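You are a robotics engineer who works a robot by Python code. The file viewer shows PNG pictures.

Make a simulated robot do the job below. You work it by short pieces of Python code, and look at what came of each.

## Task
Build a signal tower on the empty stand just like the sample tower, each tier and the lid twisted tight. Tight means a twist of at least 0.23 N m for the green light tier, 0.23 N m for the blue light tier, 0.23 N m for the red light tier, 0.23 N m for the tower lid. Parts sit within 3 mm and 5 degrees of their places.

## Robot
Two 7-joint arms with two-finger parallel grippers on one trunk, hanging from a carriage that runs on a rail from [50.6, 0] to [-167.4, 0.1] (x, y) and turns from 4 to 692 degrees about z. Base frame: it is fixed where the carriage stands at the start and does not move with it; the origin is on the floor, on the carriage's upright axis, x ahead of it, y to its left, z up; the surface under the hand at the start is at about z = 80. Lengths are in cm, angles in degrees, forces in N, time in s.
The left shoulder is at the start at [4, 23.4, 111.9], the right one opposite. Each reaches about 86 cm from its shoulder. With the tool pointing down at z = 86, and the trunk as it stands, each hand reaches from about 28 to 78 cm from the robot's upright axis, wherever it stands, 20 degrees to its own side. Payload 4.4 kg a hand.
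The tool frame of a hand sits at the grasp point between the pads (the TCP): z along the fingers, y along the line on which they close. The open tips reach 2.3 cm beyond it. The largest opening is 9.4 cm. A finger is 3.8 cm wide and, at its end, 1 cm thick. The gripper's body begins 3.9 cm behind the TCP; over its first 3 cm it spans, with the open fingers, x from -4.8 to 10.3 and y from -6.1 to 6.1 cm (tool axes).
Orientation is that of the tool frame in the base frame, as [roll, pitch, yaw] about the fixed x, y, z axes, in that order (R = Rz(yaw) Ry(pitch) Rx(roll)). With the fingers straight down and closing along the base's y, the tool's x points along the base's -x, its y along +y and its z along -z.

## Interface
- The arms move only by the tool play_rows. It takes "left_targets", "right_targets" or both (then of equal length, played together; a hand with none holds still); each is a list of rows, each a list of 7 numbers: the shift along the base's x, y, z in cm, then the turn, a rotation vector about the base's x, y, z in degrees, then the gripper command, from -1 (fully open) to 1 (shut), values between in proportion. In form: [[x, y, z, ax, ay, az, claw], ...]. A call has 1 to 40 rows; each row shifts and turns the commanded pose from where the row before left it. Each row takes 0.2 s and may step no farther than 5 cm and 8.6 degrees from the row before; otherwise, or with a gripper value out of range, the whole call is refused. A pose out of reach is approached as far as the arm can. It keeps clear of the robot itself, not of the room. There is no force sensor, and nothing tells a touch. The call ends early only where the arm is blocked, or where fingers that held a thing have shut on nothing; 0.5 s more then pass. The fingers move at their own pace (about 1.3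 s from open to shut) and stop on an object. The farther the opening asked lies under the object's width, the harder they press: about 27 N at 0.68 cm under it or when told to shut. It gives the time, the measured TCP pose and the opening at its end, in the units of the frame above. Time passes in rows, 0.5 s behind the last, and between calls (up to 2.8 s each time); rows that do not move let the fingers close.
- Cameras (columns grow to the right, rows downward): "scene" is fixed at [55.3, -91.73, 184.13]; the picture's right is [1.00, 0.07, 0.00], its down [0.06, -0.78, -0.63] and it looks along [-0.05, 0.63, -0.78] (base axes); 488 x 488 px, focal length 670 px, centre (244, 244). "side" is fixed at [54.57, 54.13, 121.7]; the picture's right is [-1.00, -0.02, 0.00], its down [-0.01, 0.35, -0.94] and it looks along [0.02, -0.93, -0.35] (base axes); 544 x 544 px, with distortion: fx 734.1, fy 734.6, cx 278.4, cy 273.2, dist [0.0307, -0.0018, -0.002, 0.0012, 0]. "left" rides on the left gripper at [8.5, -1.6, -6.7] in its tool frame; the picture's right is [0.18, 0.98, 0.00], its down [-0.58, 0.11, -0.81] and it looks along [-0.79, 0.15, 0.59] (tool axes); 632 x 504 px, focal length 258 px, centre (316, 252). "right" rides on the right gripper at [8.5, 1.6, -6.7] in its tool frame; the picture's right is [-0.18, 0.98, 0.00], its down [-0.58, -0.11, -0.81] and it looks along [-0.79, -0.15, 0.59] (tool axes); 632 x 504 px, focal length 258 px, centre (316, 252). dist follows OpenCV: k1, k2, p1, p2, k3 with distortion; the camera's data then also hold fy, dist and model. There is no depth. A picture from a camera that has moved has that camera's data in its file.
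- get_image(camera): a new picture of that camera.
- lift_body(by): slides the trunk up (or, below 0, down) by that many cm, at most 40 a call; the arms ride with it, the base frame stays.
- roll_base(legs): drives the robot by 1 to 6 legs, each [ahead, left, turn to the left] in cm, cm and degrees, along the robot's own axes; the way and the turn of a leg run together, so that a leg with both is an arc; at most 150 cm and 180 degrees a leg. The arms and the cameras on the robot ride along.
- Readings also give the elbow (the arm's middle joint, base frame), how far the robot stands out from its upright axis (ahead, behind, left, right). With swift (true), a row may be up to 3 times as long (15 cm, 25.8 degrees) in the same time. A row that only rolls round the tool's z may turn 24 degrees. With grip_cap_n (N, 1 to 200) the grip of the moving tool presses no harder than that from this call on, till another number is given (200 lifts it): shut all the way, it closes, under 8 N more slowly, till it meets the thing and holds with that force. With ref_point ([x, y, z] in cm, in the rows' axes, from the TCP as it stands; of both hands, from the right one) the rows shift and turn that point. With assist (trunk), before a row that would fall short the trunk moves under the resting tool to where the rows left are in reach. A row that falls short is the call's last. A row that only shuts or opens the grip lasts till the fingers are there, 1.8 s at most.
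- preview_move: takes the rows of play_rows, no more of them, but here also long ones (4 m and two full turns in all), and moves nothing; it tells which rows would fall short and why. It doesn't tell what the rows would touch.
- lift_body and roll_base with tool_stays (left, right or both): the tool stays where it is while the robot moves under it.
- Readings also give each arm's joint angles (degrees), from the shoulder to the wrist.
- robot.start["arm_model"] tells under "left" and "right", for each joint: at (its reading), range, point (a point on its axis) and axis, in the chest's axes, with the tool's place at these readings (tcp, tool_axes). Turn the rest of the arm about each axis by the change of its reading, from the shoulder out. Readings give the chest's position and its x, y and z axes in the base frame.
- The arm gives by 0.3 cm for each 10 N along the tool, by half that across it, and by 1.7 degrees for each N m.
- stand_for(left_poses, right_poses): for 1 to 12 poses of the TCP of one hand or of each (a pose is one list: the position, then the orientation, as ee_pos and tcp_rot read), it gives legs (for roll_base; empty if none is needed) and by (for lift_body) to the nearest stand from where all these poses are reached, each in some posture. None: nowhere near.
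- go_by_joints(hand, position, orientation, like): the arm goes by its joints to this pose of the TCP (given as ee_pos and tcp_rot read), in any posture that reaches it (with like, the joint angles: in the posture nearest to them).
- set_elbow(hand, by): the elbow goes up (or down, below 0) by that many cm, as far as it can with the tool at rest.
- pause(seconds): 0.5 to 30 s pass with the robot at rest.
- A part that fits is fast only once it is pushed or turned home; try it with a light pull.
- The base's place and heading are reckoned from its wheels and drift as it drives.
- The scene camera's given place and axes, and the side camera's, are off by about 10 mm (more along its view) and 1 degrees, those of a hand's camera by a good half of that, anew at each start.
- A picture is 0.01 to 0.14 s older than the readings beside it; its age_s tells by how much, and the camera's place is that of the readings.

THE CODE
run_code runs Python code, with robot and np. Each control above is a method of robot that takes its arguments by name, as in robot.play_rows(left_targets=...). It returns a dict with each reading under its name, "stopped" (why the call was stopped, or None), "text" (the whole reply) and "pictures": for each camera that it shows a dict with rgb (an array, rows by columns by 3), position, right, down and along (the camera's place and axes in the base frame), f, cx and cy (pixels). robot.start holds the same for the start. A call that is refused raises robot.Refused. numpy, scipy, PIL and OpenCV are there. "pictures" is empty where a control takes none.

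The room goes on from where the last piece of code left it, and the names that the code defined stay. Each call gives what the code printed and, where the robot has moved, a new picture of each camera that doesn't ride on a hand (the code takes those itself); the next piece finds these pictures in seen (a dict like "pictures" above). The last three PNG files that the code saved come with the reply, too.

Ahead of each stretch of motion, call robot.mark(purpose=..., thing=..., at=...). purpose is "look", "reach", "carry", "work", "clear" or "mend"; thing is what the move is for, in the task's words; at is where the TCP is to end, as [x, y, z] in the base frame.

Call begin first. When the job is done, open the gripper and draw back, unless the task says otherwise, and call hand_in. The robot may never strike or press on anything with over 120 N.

Request:
begin()

```text
The code runs in /workdir/runs/start0.
t: 0.0
left_ee_pos: [55.57, -1.02, 116.75]
left_tcp_rot: [-180.0, 0.0, 180.0]
left_grip_width: 9.41
left_joint angles: [99.1, 6.1, -67.4, 70.5, 91.0, -115.2, 66.3]
left_elbow: [40.95, 24.27, 119.04]
right_ee_pos: [37.6, -42.06, 118.67]
right_tcp_rot: [179.9, 0.0, -179.9]
right_grip_width: 9.39
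right_joint angles: [131.1, 75.0, -98.0, 111.5, -67.2, 115.2, -139.2]
right_elbow: [14.03, -58.85, 119.98]
trunk travel left (down, up): [-25.6, 51.4]
robot x, y, heading: [-0.34, -0.18, -0.1]
stands out: [60.6, 9.4, 32.6, 66.0]
chest position: [0.02, 0.03, 111.97]
chest axes: [[1.0, 0.0, 0.0], [0.0, 1.0, 0.0], [0.0, 0.0, 1.0]]
at 0 s; pictures: scene, side
```

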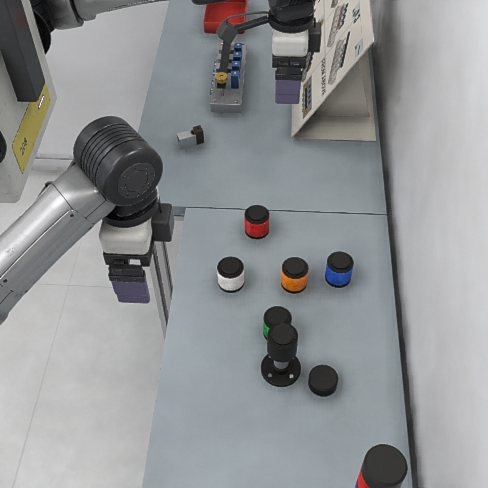

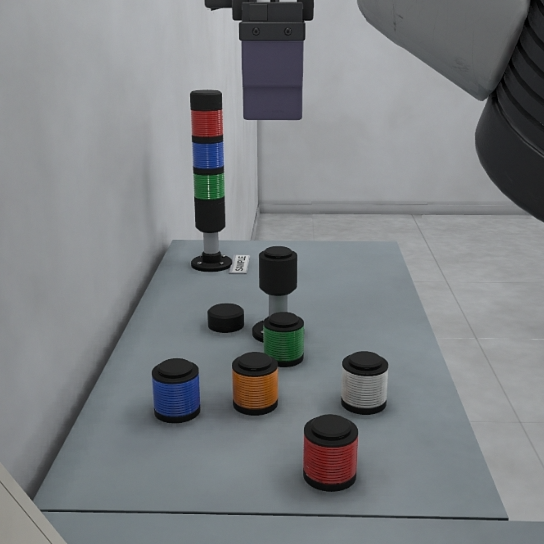

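```python
from PIL import Image
import json
print(robot.start.keys())
print(robot.start['arm_model'])
P={}
for c in ['scene','side','left','right']:
    r=robot.get_image(camera=c)
    p=r['pictures'][c]; P[c]=p
    print(c,{k:v for k,v in p.items() if k!='rgb'})
def save(p,name,s=2,box=None):
    im=Image.fromarray(np.asarray(p['rgb']).astype('uint8'))
    if box: im=im.crop(box)
    im=im.resize((int(im.width*s),int(im.height*s)),Image.BICUBIC); im.save(name)
save(P['left'],'l.png');save(P['right'],'r.png');save(P['side'],'s.png',2)
```

```text
dict_keys(['stopped', 'text', 't', 'left_ee_pos', 'left_tcp_rot', 'left_grip_width', 'left_joint angles', 'left_elbow', 'right_ee_pos', 'right_tcp_rot', 'right_grip_width', 'right_joint angles', 'right_elbow', 'trunk travel left (down, up)', 'robot x, y, heading', 'stands out', 'chest position', 'chest axes', 'pictures', 'arm_model'])
{'left': {'at': [99.06, 6.15, -67.37, 70.46, 90.97, -115.17, 66.34], 'range': [[-66.0, 170.0], [-23.0, 147.0], [-147.0, 147.0], [2.0, 144.0], [-164.0, 164.0], [-115.0, 115.0], [-172.0, 172.0]], 'point': [[4.0, 16.14, 0.0], [4.0, 23.44, 0.0], [15.03, 24.64, 1.76], [40.89, 24.58, 7.11], [47.52, 17.22, 11.58], [55.56, -1.13, 20.99], [55.56, -1.13, 15.49]], 'axis': [[0.0, -1.0, 0.0], [-0.1575, 0.0, 0.9875], [-0.9818, -0.1071, -0.1566], [0.1861, -0.3826, -0.905], [-0.3632, 0.829, -0.4252], [-0.916, -0.4013, 0.0], [0.0, -0.0001, 1.0]], 'slides': [False, False, False, False, False, False, False], 'tcp': [55.56, -1.13, 4.79], 'tool_axes': [[-1.0, 0.0001, 0.0], [0.0001, 1.0, 0.0001], [0.0, 0.0001, -1.0]]}, 'right': {'at': [131.13, 74.96, -98.04, 111.48, -67.25, 115.16, -139.16], 'range': [[-66.0, 170.0], [-23.0, 147.0], [-147.0, 147.0], [2.0, 144.0], [-164.0, 164.0], [-115.0, 115.0], [-172.0, 172.0]], 'point':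 [[4.0, -16.14, 0.0], [4.0, -23.43, 0.0], [6.2, -34.29, 1.92], [13.86, -58.8, 8.03], [22.49, -55.14, 13.55], [37.63, -42.02, 22.95], [37.63, -42.02, 17.45]], 'axis': [[0.0, -1.0, 0.0], [0.6577, 0.0, -0.7533], [0.1955, -0.9657, 0.1707], [-0.5496, 0.0363, 0.8347], [0.6842, 0.5928, 0.4248], [-0.6546, 0.756, -0.0005], [0.0, -0.0007, -1.0]], 'slides': [False, False, False, False, False, False, False], 'tcp': [37.63, -42.03, 6.75], 'tool_axes': [[-1.0, -0.0009, 0.0], [-0.0009, 1.0, -0.0007], [0.0, -0.0007, -1.0]]}}
scene {'position': array([ 55.3 , -91.73, 184.13]), 'right': array([0.9972, 0.0748, 0.    ]), 'down': array([ 0.0582, -0.7758, -0.6283]), 'along': array([-0.047 ,  0.6265, -0.778 ]), 'f': 670.4, 'cx': 244.0, 'cy': 244.0, 'age_s': 0.107}
side {'position': array([ 54.57,  54.13, 121.7 ]), 'right': array([-0.9998, -0.0183,  0.    ]), 'down': array([-0.0065,  0.3546, -0.935 ]), 'along': array([ 0.0171, -0.9348, -0.3547]), 'f': 734.1, 'cx': 278.4, 'cy': 273.2, 'fy': 734.6, 'dist': array([ 0.0307, -0.0018, -0.002 ,  0.0012,  0.    ]), 'model': 'radial', 'age_s': 0.12}
left {'position': array([ 47.1 ,  -2.62, 123.39]), 'right': array([-1.828e-01,  9.831e-01,  1.000e-04]), 'down': array([0.5813, 0.108 , 0.8065]), 'along': array([ 0.7929,  0.1475, -0.5912]), 'f': 257.7, 'cx': 316.0, 'cy': 252.0, 'age_s': 0.107}
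right {'position': array([ 29.23, -40.54, 125.41]), 'right': array([ 1.832e-01,  9.831e-01, -1.000e-04]), 'down': array([ 0.5822, -0.1084,  0.8058]), 'along': array([ 0.7921, -0.1478, -0.5922]), 'f': 257.7, 'cx': 316.0, 'cy': 252.0, 'age_s': 0.119}
at 0 s; pictures: l.png, r.png, s.png
```

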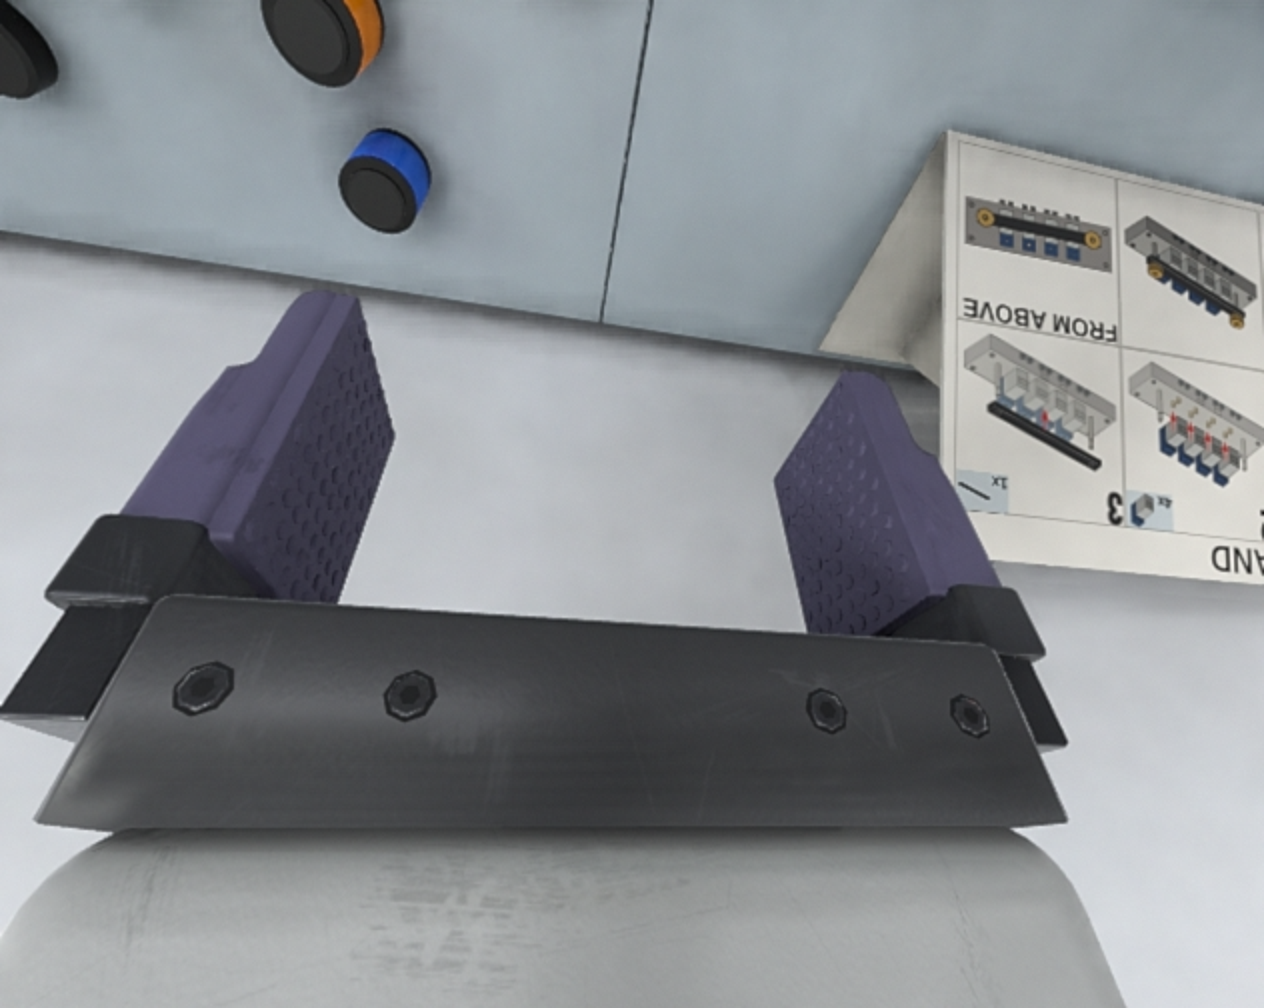

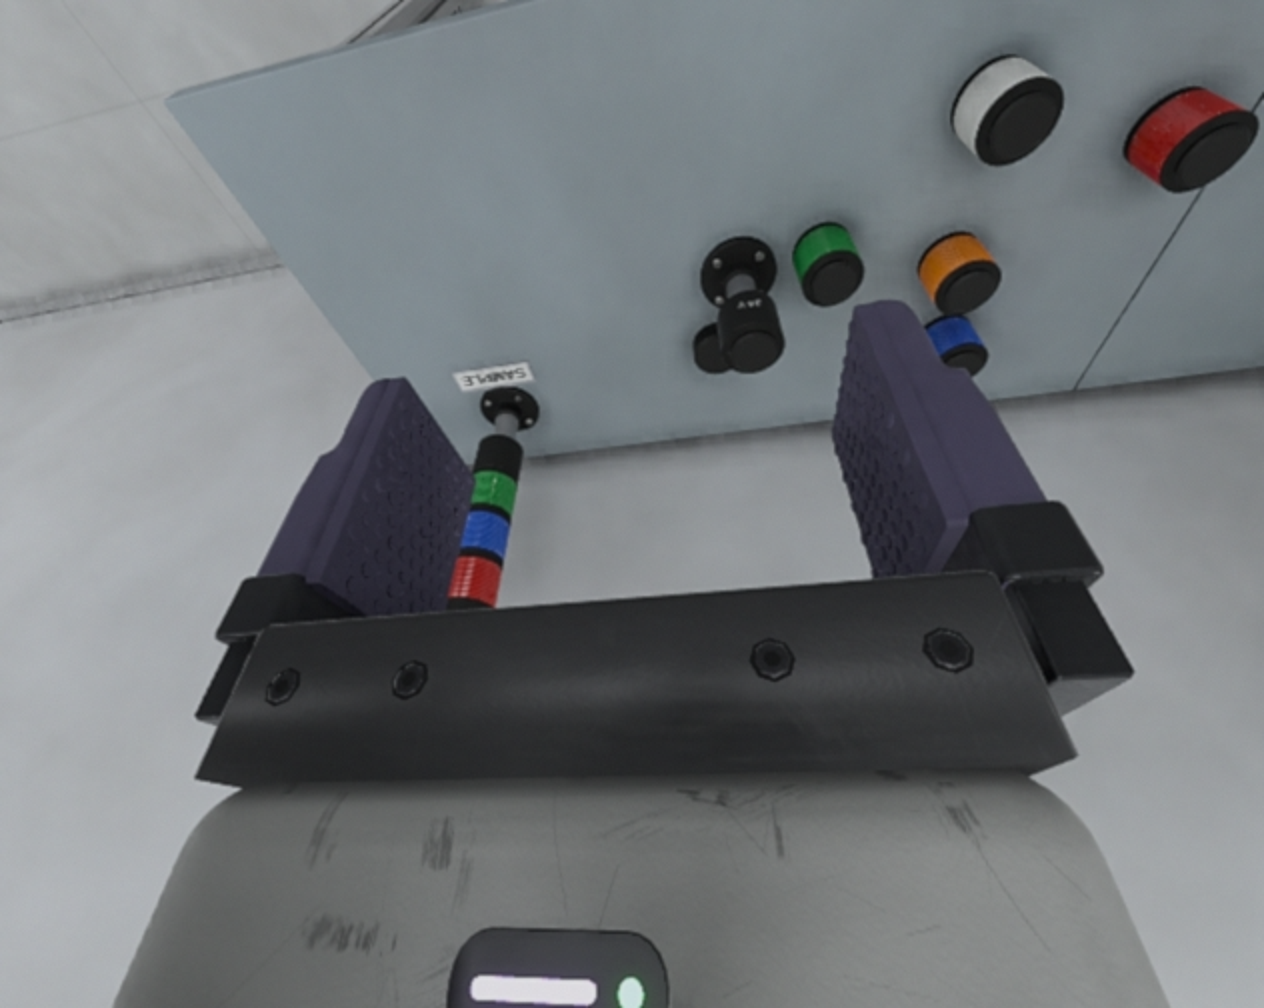

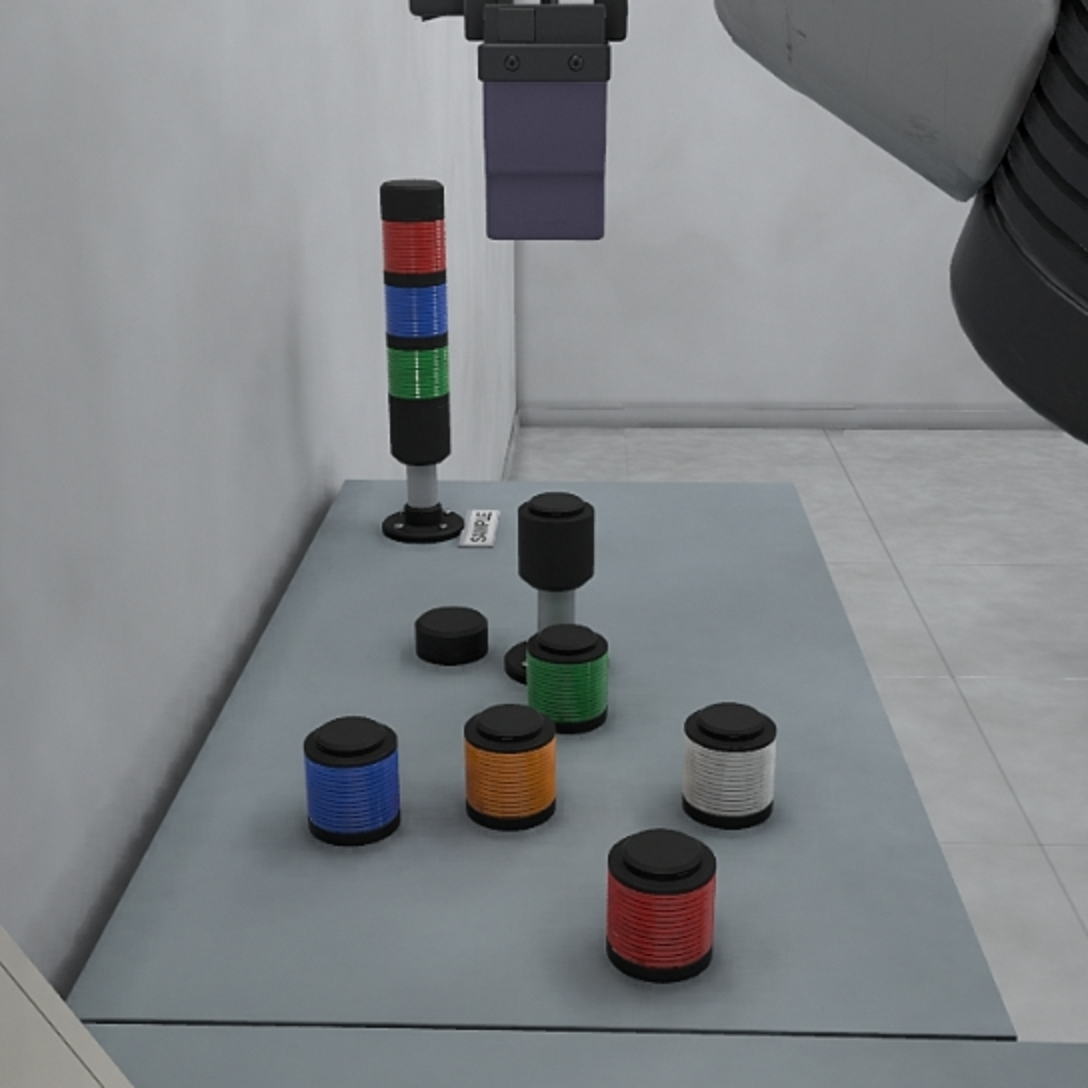

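```python
save(P['scene'],'a.png',5,(200,190,420,410));save(P['side'],'b.png',4.5,(140,230,400,500));save(P['side'],'c.png',6,(170,80,320,290))
```

```text
at 0 s; pictures: a.png, b.png, c.png
```

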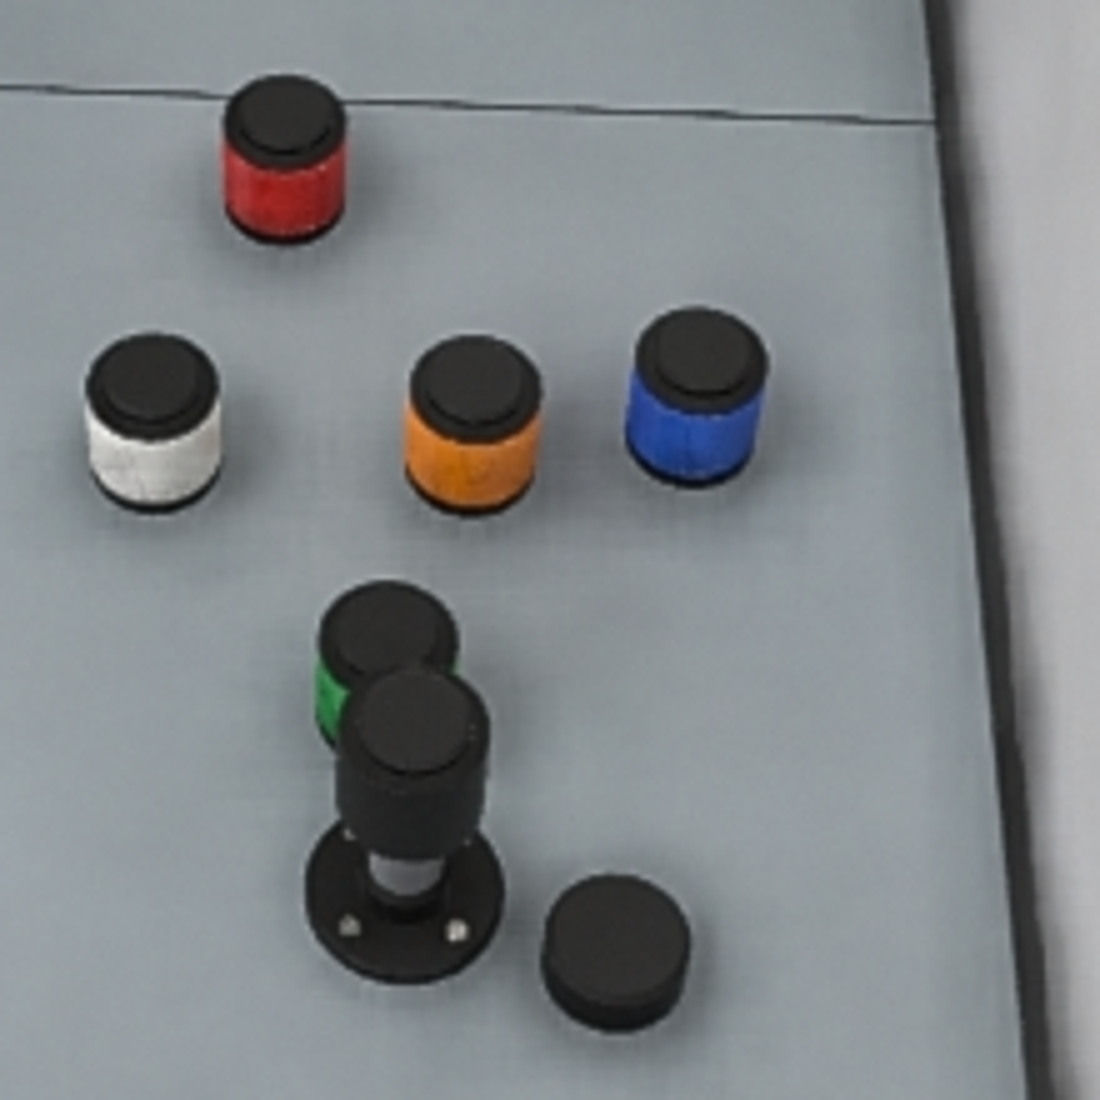

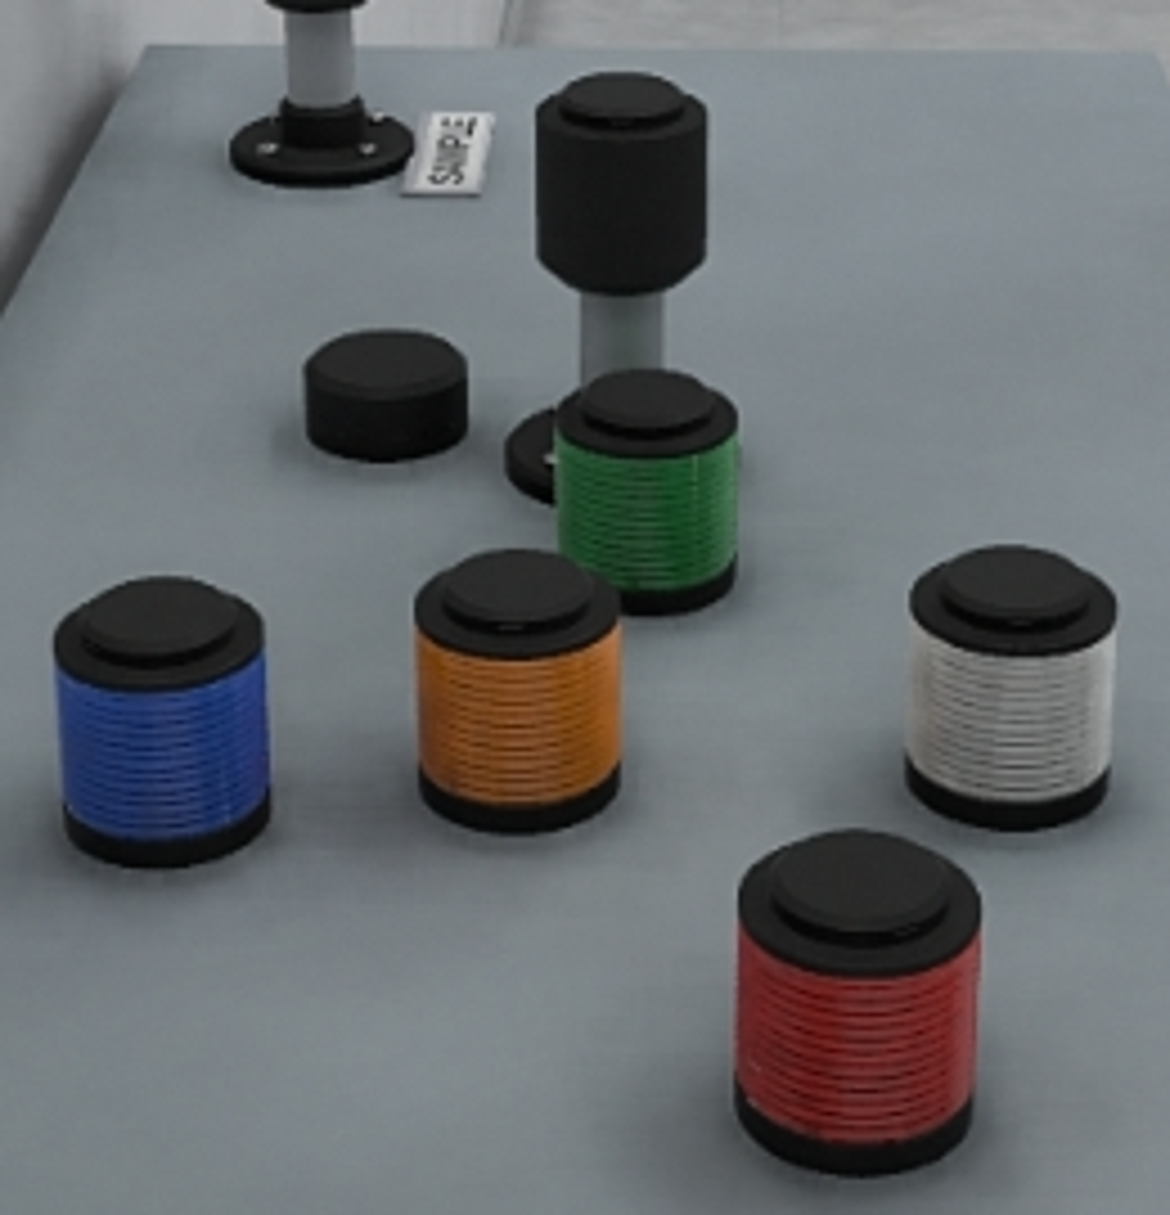

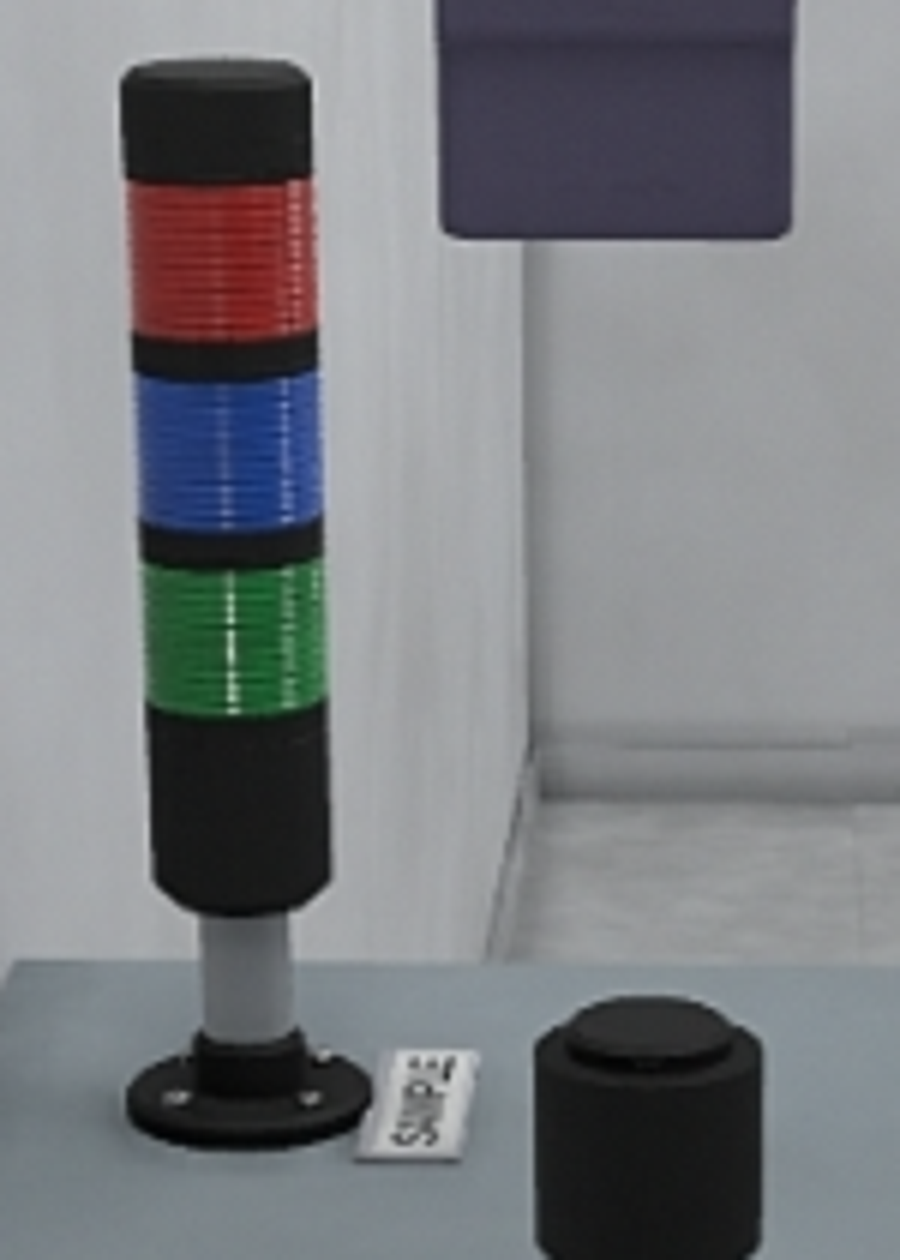

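```python
import cv2
from scipy.spatial.transform import Rotation as Rot
from scipy.optimize import least_squares
def camR(p):
    R=np.array([p['right'],p['down'],p['along']],float).T
    u,s,vt=np.linalg.svd(R); return u@vt
def proj(p,X,d=None):
    X=np.atleast_2d(np.array(X,float)); R=camR(p); c=np.array(p['position'],float)
    if d is not None:
        c=c+R@d[:3]; R=R@Rot.from_rotvec(np.radians(d[3:6])).as_matrix()
    Y=(X-c)@R; x=Y[:,0]/Y[:,2]; y=Y[:,1]/Y[:,2]
    if 'dist' in p:
        k1,k2,p1,p2,k3=p['dist']; r2=x*x+y*y; k=1+k1*r2+k2*r2**2+k3*r2**3
        x,y=x*k+2*p1*x*y+p2*(r2+2*x*x), y*k+p1*(r2+2*y*y)+2*p2*x*y
    return np.stack([p['f']*x+p['cx'],p.get('fy',p['f'])*y+p['cy']],1)
obs={'scene':dict(red=(257,212.6),white=(230.4,264.8),orange=(295,265.4),blue=(340.4,259.8),green=(277.6,315),stand=(282.8,333.6),lid=(323.4,376.5)),
'side':dict(red=(331.1,424.9),white=(365.6,359.1),orange=(255.1,359.8),blue=(175.3,366.4),green=(283.8,318.2),stand=(278.2,250.9),lid=(225.8,309.6)),
'right':dict(red=(606.5,75),white=(511,61),orange=(485,144.5),green=(416.5,141),stand=(376,175),blue=(481.5,180.5)),
'left':dict(blue=(188,99),orange=(153.5,16.5))}
names=list(obs['scene']); cams=list(obs)
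def f(v):
    X=v[:21].reshape(7,3); D=v[21:].reshape(4,6); r=[]
    for i,c in enumerate(cams):
        for n,uv in obs[c].items(): r+=list((proj(P[c],X[names.index(n)],D[i])[0]-uv)/0.7)
        s=1 if i<2 else .55
        r+=list(D[i]/(s*np.array([.6,.6,1,.6,.6,.6])))
    r+=list((X[1:5,2]-X[0,2])/0.02)
    return np.array(r)
v0=np.r_[np.tile([55,-20,86],7),np.zeros(24)]
s=least_squares(f,v0); print(dict(zip(names,s.x[:21].reshape(7,3).round(2))));print(s.x[21:].reshape(4,6).round(2)); print(s.cost, np.abs(s.fun).max())
save(P['right'],'a.png',4,(330,10,632,210));save(P['left'],'b.png',4,(0,0,250,140))
```

```text
{'red': array([50.58, -5.19, 85.8 ]), 'white': array([ 46.4 , -18.4 ,  85.81]), 'orange': array([ 58.27, -17.86,  85.8 ]), 'blue': array([ 66.49, -15.95,  85.8 ]), 'green': array([ 55.47, -28.96,  85.81]), 'stand': array([ 56.33, -36.29,  91.93]), 'lid': array([ 63.49, -38.55,  82.72])}
[[-0.38  0.47 -0.54 -0.06 -0.23  0.67]
 [ 0.69 -0.56  1.27  0.52 -0.46 -0.48]
 [-0.07  0.09  0.35 -0.27 -0.29  0.15]
 [ 0.41  0.1   0.66 -0.17  0.28  0.15]]
12.897318174694695 1.8165519658967761
at 0 s; pictures: a.png, b.png
```

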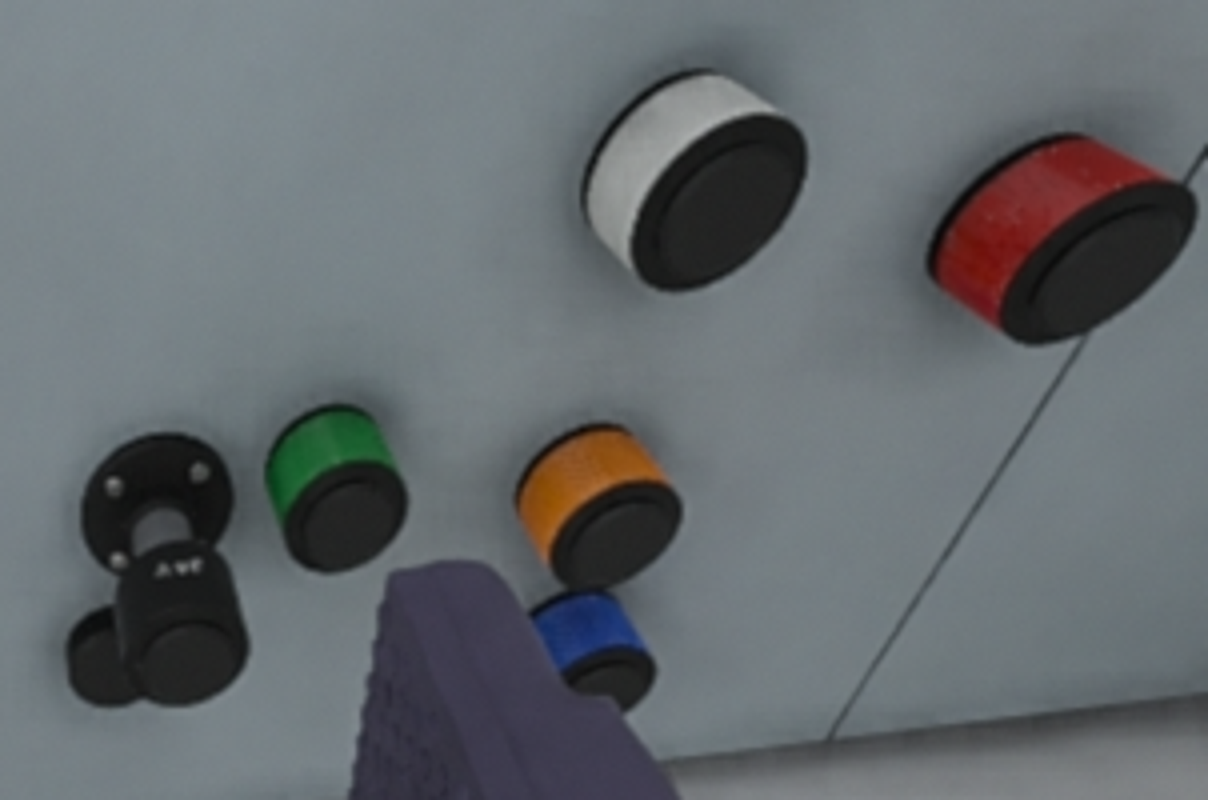

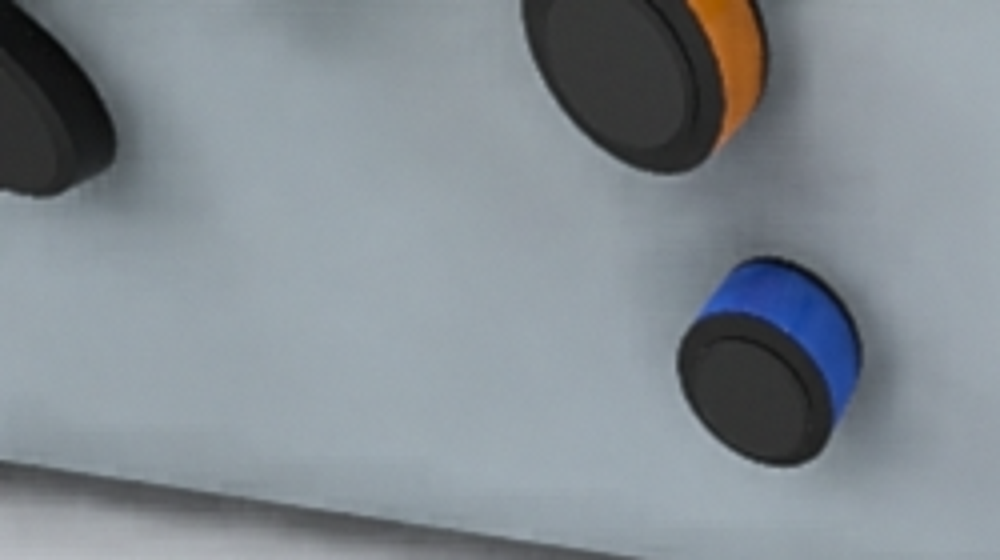

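```python
def saveg(p,name,s=2,box=None,g=0.6):
    q=dict(rgb=255*(np.asarray(p['rgb'])/255.)**g); save(q,name,s,box)
saveg(P['scene'],'a.png',7,(200,0,340,120));saveg(P['scene'],'b.png',6,(60,110,200,320));saveg(P['side'],'c.png',6,(180,0,380,130))
```

```text
at 0 s; pictures: a.png, b.png, c.png
```

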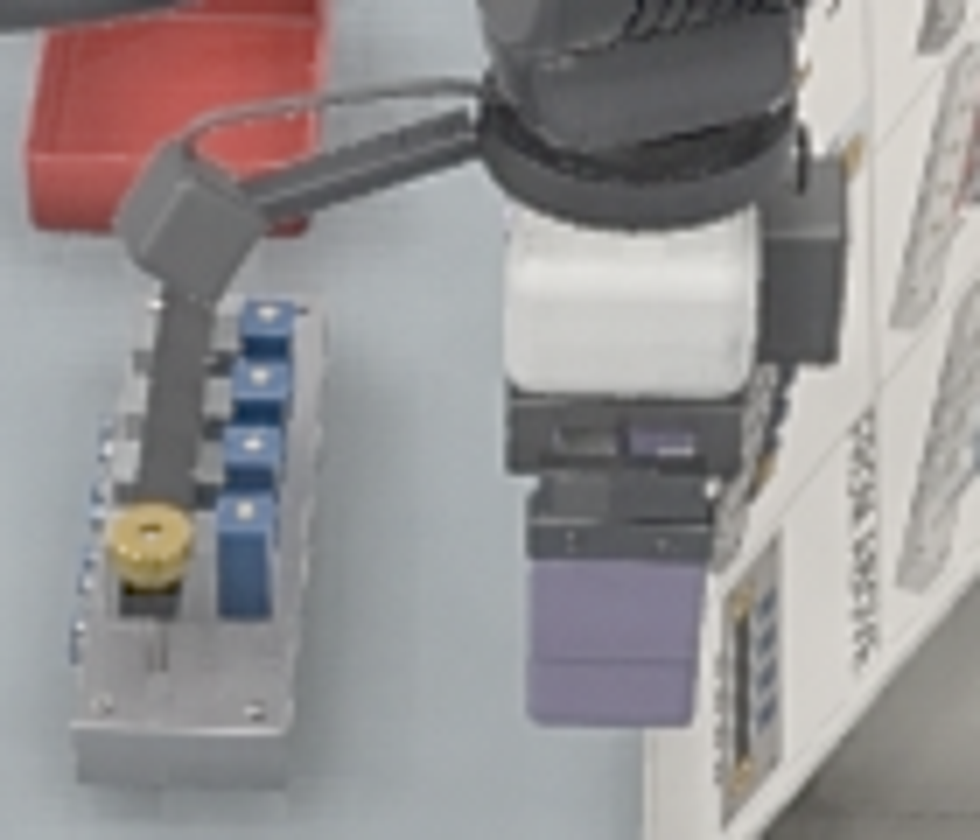

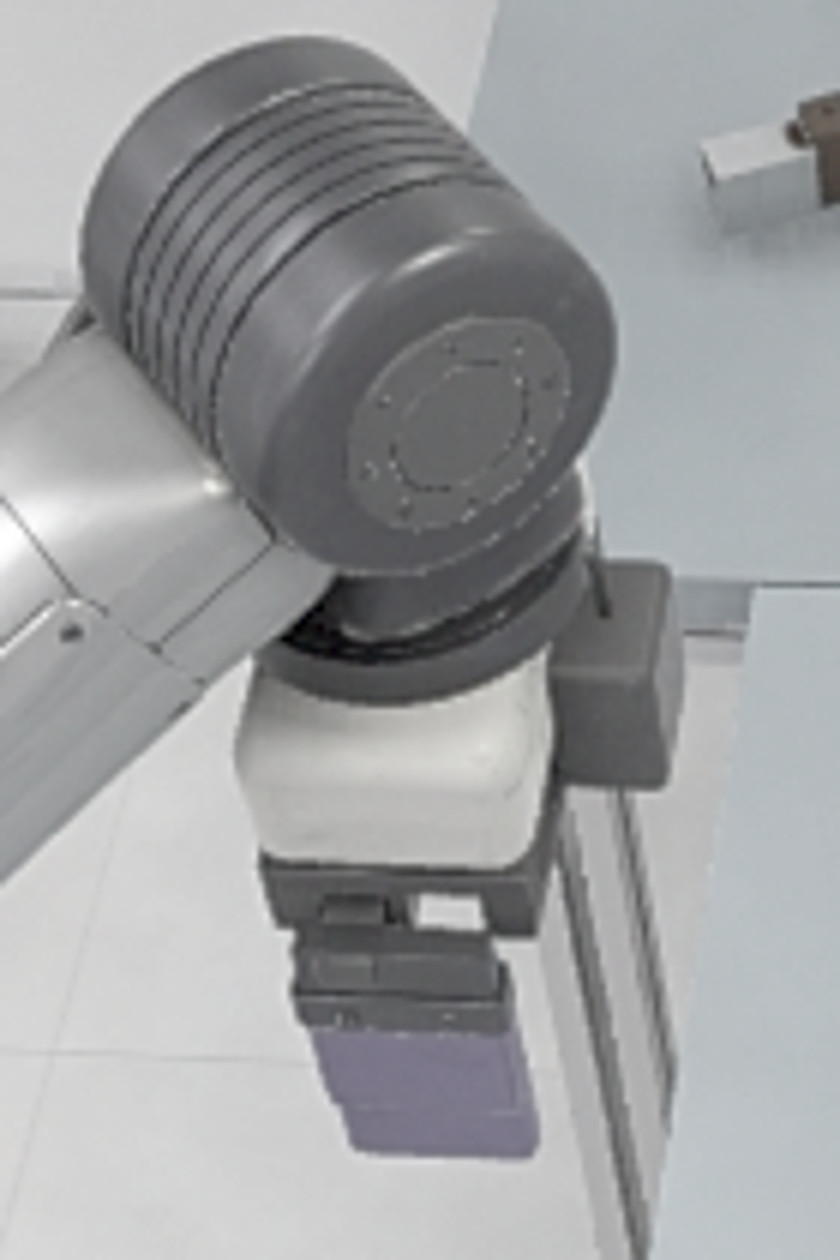

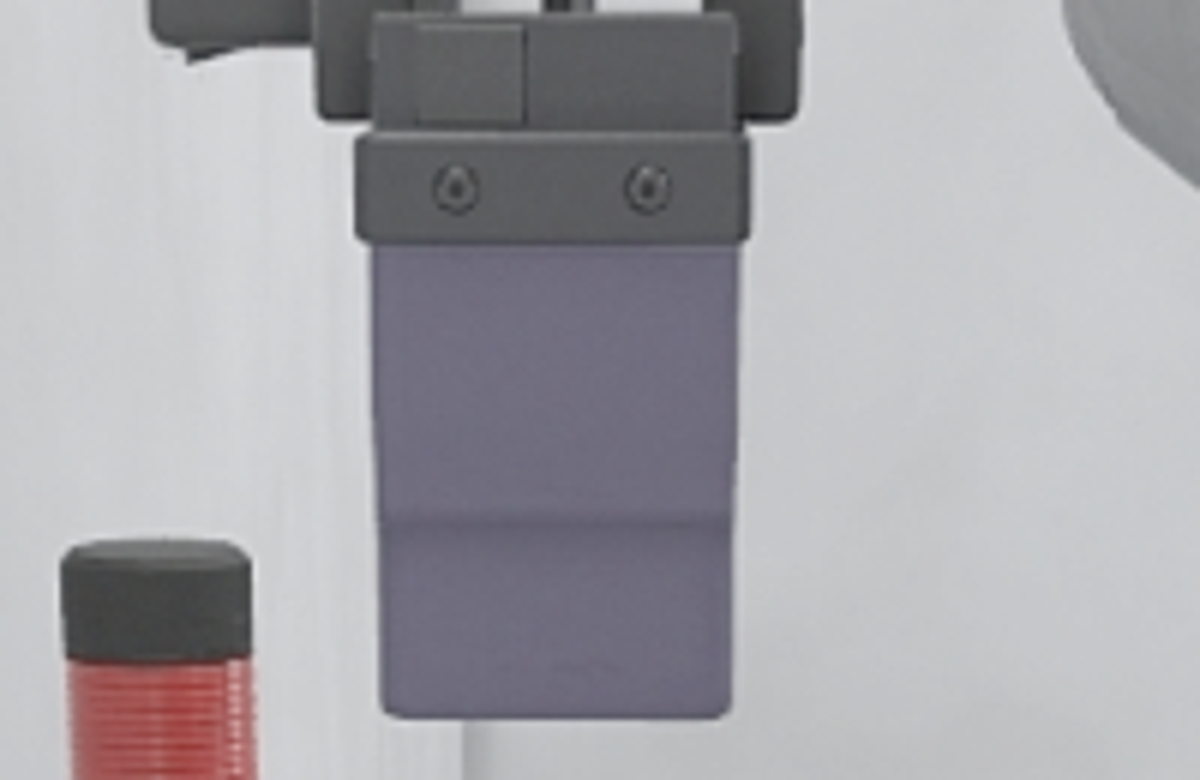

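```python
from scipy.ndimage import map_coordinates
X=s.x[:21].reshape(7,3); D0=s.x[21:].reshape(4,6)
M={}
for n,x in zip(names,X): M[n+'_x'],M[n+'_y']=x[:2]
M.update(z0=80.1,r=2.47,rl=2.5,h1=0.8,h2=4.95,h3=5.2,h4=5.7,rb=1.8,zs=91.4,hl=2.1,hl2=2.5,rl2=2.2,rf=3.6,hf=0.6)
for c,d in zip(cams,D0):
    for i in range(6): M[f'{c}_d{i}']=d[i]
def dcam(M,c): return np.array([M[f'{c}_d{i}'] for i in range(6)])
def campose(p,d):
    R=camR(p); return np.array(p['position'],float)+R@d[:3], R@Rot.from_rotvec(np.radians(d[3:6])).as_matrix()
def rays(p,d,uv):
    c,R=campose(p,d)
    K=np.array([[p['f'],0,p['cx']],[0,p.get('fy',p['f']),p['cy']],[0,0,1]])
    xy=cv2.undistortPoints(np.array(uv,float).reshape(-1,1,2),K,np.array(p.get('dist',np.zeros(5)))).reshape(-1,2)
    v=np.c_[xy,np.ones(len(xy))]@R.T
    return c,v/np.linalg.norm(v,axis=1)[:,None]
def toolR(rot): return Rot.from_euler('xyz',rot,degrees=True).as_matrix()
TIERS=['red','white','orange','blue','green']
def base_of(M,n,F):
    st=F['state'].get(n)
    if st is None: return np.array([M[n+'_x'],M[n+'_y'],M['z0']])
    if st.startswith('held'): return np.array(F['pos'])+toolR(F['rot'])@np.array([M[f'{n}_{st}_{a}'] for a in 'xyz'])
    return np.array([M[f'{n}_{st}_{a}'] for a in 'xyz'])
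def cyls(M,F):
    C=[] # name,x,y,r,za,zb,material,use
    for n in TIERS:
        x,y,z=base_of(M,n,F)
        C+=[(n,x,y,M['r'],z,z+M['h1'],1,1),(n,x,y,M['rl'],z+M['h1'],z+M['h2'],2+TIERS.index(n),1),(n,x,y,M['r'],z+M['h2'],z+M['h3'],1,1),(n,x,y,M['rb'],z+M['h3'],z+M['h4'],1,1)]
    x,y,z=base_of(M,'lid',F); C+=[('lid',x,y,M['r'],z,z+M['hl'],1,1),('lid',x,y,M['rl2'],z+M['hl'],z+M['hl2'],1,1)]
    x,y,z=base_of(M,'stand',F); zs=M['zs']
    C+=[('stand',x,y,M['r'],zs-4.0,zs,1,1),('stand',x,y,M['rb'],zs,zs+M['h4']-M['h3'],1,1),('stand',x,y,M['r']+.02,zs-5.4,zs-4.0,-1,0),('stand',x,y,1.6,z+M['hf'],zs-5,-1,0),('stand',x,y,M['rf'],z,z+M['hf'],1,1)]
    return C
def gboxes(w):
    h=w/2
    return [((-2.05,h-.1,-3),(2.05,h+1.7,2.4)),((-2.05,-h-1.7,-3),(2.05,-h+.1,2.4)),((-2.2,h-.3,-5),(2.2,h+2,-2.5)),((-2.2,-h-2,-5),(2.2,-h+.3,-2.5)),((-2.9,-5.4,-11),(2.9,5.4,-3.8)),((-5,-3,-10),(0,3,-4)),((-6,-6,-23),(6,6,-10))]
def cast(M,F,uv):
    c,v=rays(F['p'],dcam(M,F['cam']),uv); T=np.full(len(v),1e9); mat=np.zeros(len(v),int)
    for n,x,y,r,za,zb,m,u in cyls(M,F):
        o=c[:2]-[x,y]; a=(v[:,:2]**2).sum(1); b=v[:,:2]@o; cc=o@o-r*r; disc=b*b-a*cc; ok=disc>0; sq=np.sqrt(np.maximum(disc,0))
        t0=(-b-sq)/a;t1=(-b+sq)/a; ta=(za-c[2])/v[:,2]; tb=(zb-c[2])/v[:,2]
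        tin=np.maximum(t0,np.minimum(ta,tb)); tout=np.minimum(t1,np.maximum(ta,tb)); ok&=(tin<tout)&(tin>0)&(tin<T)
        T[ok]=tin[ok]; mat[ok]=m
    for hand,(pos,rot,w) in F['hands'].items():
        R=toolR(rot); o=(c-pos)@R; vv=v@R
        bx=gboxes(w)+([] if hand==F['cam'] else [((2,-3.5,-12),(11.3,3.5,-5.3))])
        for lo,hi in bx:
            ta=(np.array(lo)-o)/vv; tb=(np.array(hi)-o)/vv
            tin=np.minimum(ta,tb).max(1); tout=np.maximum(ta,tb).min(1); ok=(tin<tout)&(tin>0)&(tin<T)
            T[ok]=tin[ok]; mat[ok]=-1
    if F['cam']=='scene':
        wr=np.array(F['pos'])-16.2*toolR(F['rot'])[:,2]
        for t in np.linspace(0,1,14):
            q=wr*(1-t)+t*np.array(F['elbow'])-c; dd=np.linalg.norm(q-(v@q)[:,None]*v,axis=1); mat[dd<6.5]=-1
    return mat
def pts3(M,F,S,eps=0):
    C=np.array([c[1:6] for c in cyls(M,F)])[S[:,0].astype(int)]; kind=S[:,1]; t=S[:,2]+eps
    c,_=campose(F['p'],dcam(M,F['cam']))
    dx=c[0]-C[:,0];dy=c[1]-C[:,1]; a0=np.arctan2(dy,dx); da=np.arccos(np.clip(C[:,2]/np.hypot(dx,dy),-1,1))
    ang=np.where(kind<2,t,np.where(kind==2,a0+da,a0-da))
    z=np.where(kind==0,C[:,3],np.where(kind==1,C[:,4],C[:,3]+t*(C[:,4]-C[:,3])))
    return np.c_[C[:,0]+C[:,2]*np.cos(ang),C[:,1]+C[:,2]*np.sin(ang),z]
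def match(M,F,rng=4):
    S=[]
    for i,c in enumerate(cyls(M,F)):
        if not c[7] or c[0] in F.get('skip',[]): continue
        for k in (0,1): S+=[(i,k,a) for a in np.linspace(0,2*np.pi,48,endpoint=False)]
        n=int((c[5]-c[4])/0.35)
        for k in (2,3): S+=[(i,k,(j+.5)/n) for j in range(n)]
    S=np.array(S); d=dcam(M,F['cam']); p=F['p']; X=pts3(M,F,S)
    c,R=campose(p,d); fr=((X-c)@R)[:,2]>1; S=S[fr];X=X[fr]
    uv=proj(p,X,d); tg=proj(p,pts3(M,F,S,1e-3),d)-uv; tg/=np.linalg.norm(tg,axis=1)[:,None]+1e-12; nr=np.c_[-tg[:,1],tg[:,0]]
    H,W=p['rgb'].shape[:2]; ok=(uv[:,0]>7)&(uv[:,0]<W-7)&(uv[:,1]>7)&(uv[:,1]<H-7)
    S,uv,nr=S[ok],uv[ok],nr[ok]
    if len(S)==0: F['m']=(S,uv,nr); return
    a=cast(M,F,uv-.05*nr);b=cast(M,F,uv+.05*nr);a2=cast(M,F,uv-2.2*nr);b2=cast(M,F,uv+2.2*nr)
    ok=(a!=b)&(a>=0)&(b>=0)&(a==a2)&(b==b2)&(cast(M,F,uv-5*nr)>=0)&(cast(M,F,uv+5*nr)>=0)
    S,uv,nr,a,b=S[ok],uv[ok],nr[ok],a[ok],b[ok]
    if len(S)==0: F['m']=(S,uv,nr); return
    col=np.array([[115,125,132],[30,30,30],[140,30,35],[180,180,180],[180,105,35],[35,60,155],[30,110,50]],float)
    ts=np.arange(-rng-2,rng+2.01,.25); Q=uv[:,None]+ts[None,:,None]*nr[:,None]
    I=np.stack([map_coordinates(p['rgb'][...,k].astype(float),[Q[...,1]-.5,Q[...,0]-.5],order=1,mode='nearest') for k in range(3)],-1)
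    dc=col[b]-col[a]; mag=np.linalg.norm(dc,axis=1); sig=(I*(dc/mag[:,None])[:,None]).sum(-1)
    g=sig[:,6:]-sig[:,:-6]; tg_=ts[3:-3]; gg=g*(np.abs(tg_)<=rng); j=gg.argmax(1)
    w=np.maximum(g-0.35*gg.max(1)[:,None],0)*(np.abs(tg_[None]-tg_[j][:,None])<=1.8); t=(w*tg_).sum(1)/(w.sum(1)+1e-9)
    ok=gg.max(1)>0.2*mag
    F['m']=(S[ok],(uv+t[:,None]*nr)[ok],nr[ok])
def resid(M,F):
    S,uv,nr=F['m']
    if len(S)==0: return np.zeros(0)
    return ((proj(F['p'],pts3(M,F,S),dcam(M,F['cam']))-uv)*nr).sum(1)
def fit(M,Fs,keys,rngs=(4,2,2),extra=None,verbose=True):
    M=dict(M); m0=np.array([M[k] for k in keys])
    for rng in rngs:
        for F in Fs: match(M,F,rng)
        def f(v):
            N=dict(M); N.update(zip(keys,v)); r=[]
            for F in Fs:
                e=resid(N,F); e=np.sign(e)*np.sqrt(2*.25*(np.sqrt(1+e*e/.25)-1)); r.append(e/1.0)
            for c in cams: r.append(dcam(N,c)/((1 if c in('scene','side') else .55)*np.array([.6,.6,1,.6,.6,.6])))
            r.append((v-m0)/3)
            if extra: r.append(extra(N))
            return np.concatenate(r)
        s=least_squares(f,np.array([M[k] for k in keys]),max_nfev=12); M.update(zip(keys,s.x))
    sd=np.sqrt(np.diag(np.linalg.inv(s.jac.T@s.jac)))
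    if verbose:
        print(' '.join(f'{k}={M[k]:.2f}({e:.2f})' for k,e in zip(keys,sd)))
        print([(F['cam'],len(resid(M,F)),round(float(np.std(resid(M,F))),2)) for F in Fs if len(F['m'][0])])
    return M
STATE={}
def frame(cam,r=None,p=None):
    if r is None: r=robot.get_image(camera=cam)
    if p is None: p=r['pictures'][cam]
    if 'right_ee_pos' not in r: r=LAST
    return dict(cam=cam,p=p,state=dict(STATE),pos=np.array(r['right_ee_pos']),rot=np.array(r['right_tcp_rot']),elbow=r['right_elbow'],hands={h:(np.array(r[h+'_ee_pos']),np.array(r[h+'_tcp_rot']),r[h+'_grip_width']) for h in('left','right')})
def overlay(M,F,name,s=3,box=None,g=0.7):
    rgb=(255*(F['p']['rgb']/255.)**g).astype('uint8'); box=box or (0,0,rgb.shape[1],rgb.shape[0])
    im=cv2.resize(rgb[box[1]:box[3],box[0]:box[2]],None,fx=s,fy=s,interpolation=cv2.INTER_CUBIC)
    S,uv,nr=F['m']
    if len(S):
        for q in proj(F['p'],pts3(M,F,S),dcam(M,F['cam'])): cv2.circle(im,tuple(int(a) for a in (q-box[:2])*s),1,(255,255,0),-1)
    Image.fromarray(im).save(name)
LAST=robot.start
FS=[frame(c,robot.start,P[c]) for c in cams]
M=fit(M,FS,list(M))
overlay(M,FS[0],'a.png',5,(200,190,420,410));overlay(M,FS[1],'b.png',4,(140,230,400,500));overlay(M,FS[2],'c.png',4,(330,10,632,210))
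print(r.keys())
```

```text
red_x=50.67(0.27) red_y=-4.90(0.25) white_x=46.44(0.27) white_y=-18.20(0.22) orange_x=58.39(0.28) orange_y=-17.68(0.23) blue_x=66.73(0.31) blue_y=-15.91(0.24) green_x=55.52(0.28) green_y=-28.85(0.23) stand_x=56.41(0.28) stand_y=-36.15(0.24) lid_x=63.62(0.30) lid_y=-38.48(0.26) z0=80.21(0.39) r=2.44(0.02) rl=2.47(0.02) h1=0.82(0.02) h2=4.65(0.04) h3=4.91(0.04) h4=5.53(0.06) rb=1.67(0.06) zs=91.29(0.34) hl=2.05(0.07) hl2=2.36(0.10) rl2=2.19(0.14) rf=3.44(0.03) hf=0.60(0.08) scene_d0=-0.35(0.39) scene_d1=0.53(0.40) scene_d2=-0.66(0.64) scene_d3=0.04(0.17) scene_d4=-0.19(0.15) scene_d5=0.97(0.18) side_d0=0.80(0.35) side_d1=-0.45(0.32) side_d2=0.80(0.50) side_d3=0.48(0.09) side_d4=-0.57(0.17) side_d5=-0.21(0.10) right_d0=0.07(0.26) right_d1=0.15(0.24) right_d2=0.07(0.31) right_d3=-0.05(0.17) right_d4=-0.48(0.18) right_d5=-0.26(0.14) left_d0=0.20(0.25) left_d1=0.02(0.24) left_d2=0.81(0.32) left_d3=-0.22(0.24) left_d4=0.50(0.21) left_d5=0.46(0.18)
[('scene', 455, 0.11), ('side', 672, 0.24), ('right', 396, 0.18), ('left', 128, 0.14)]
dict_keys(['stopped', 'text', 'taken', 'pictures'])
at 0 s; pictures: a.png, b.png, c.png
```

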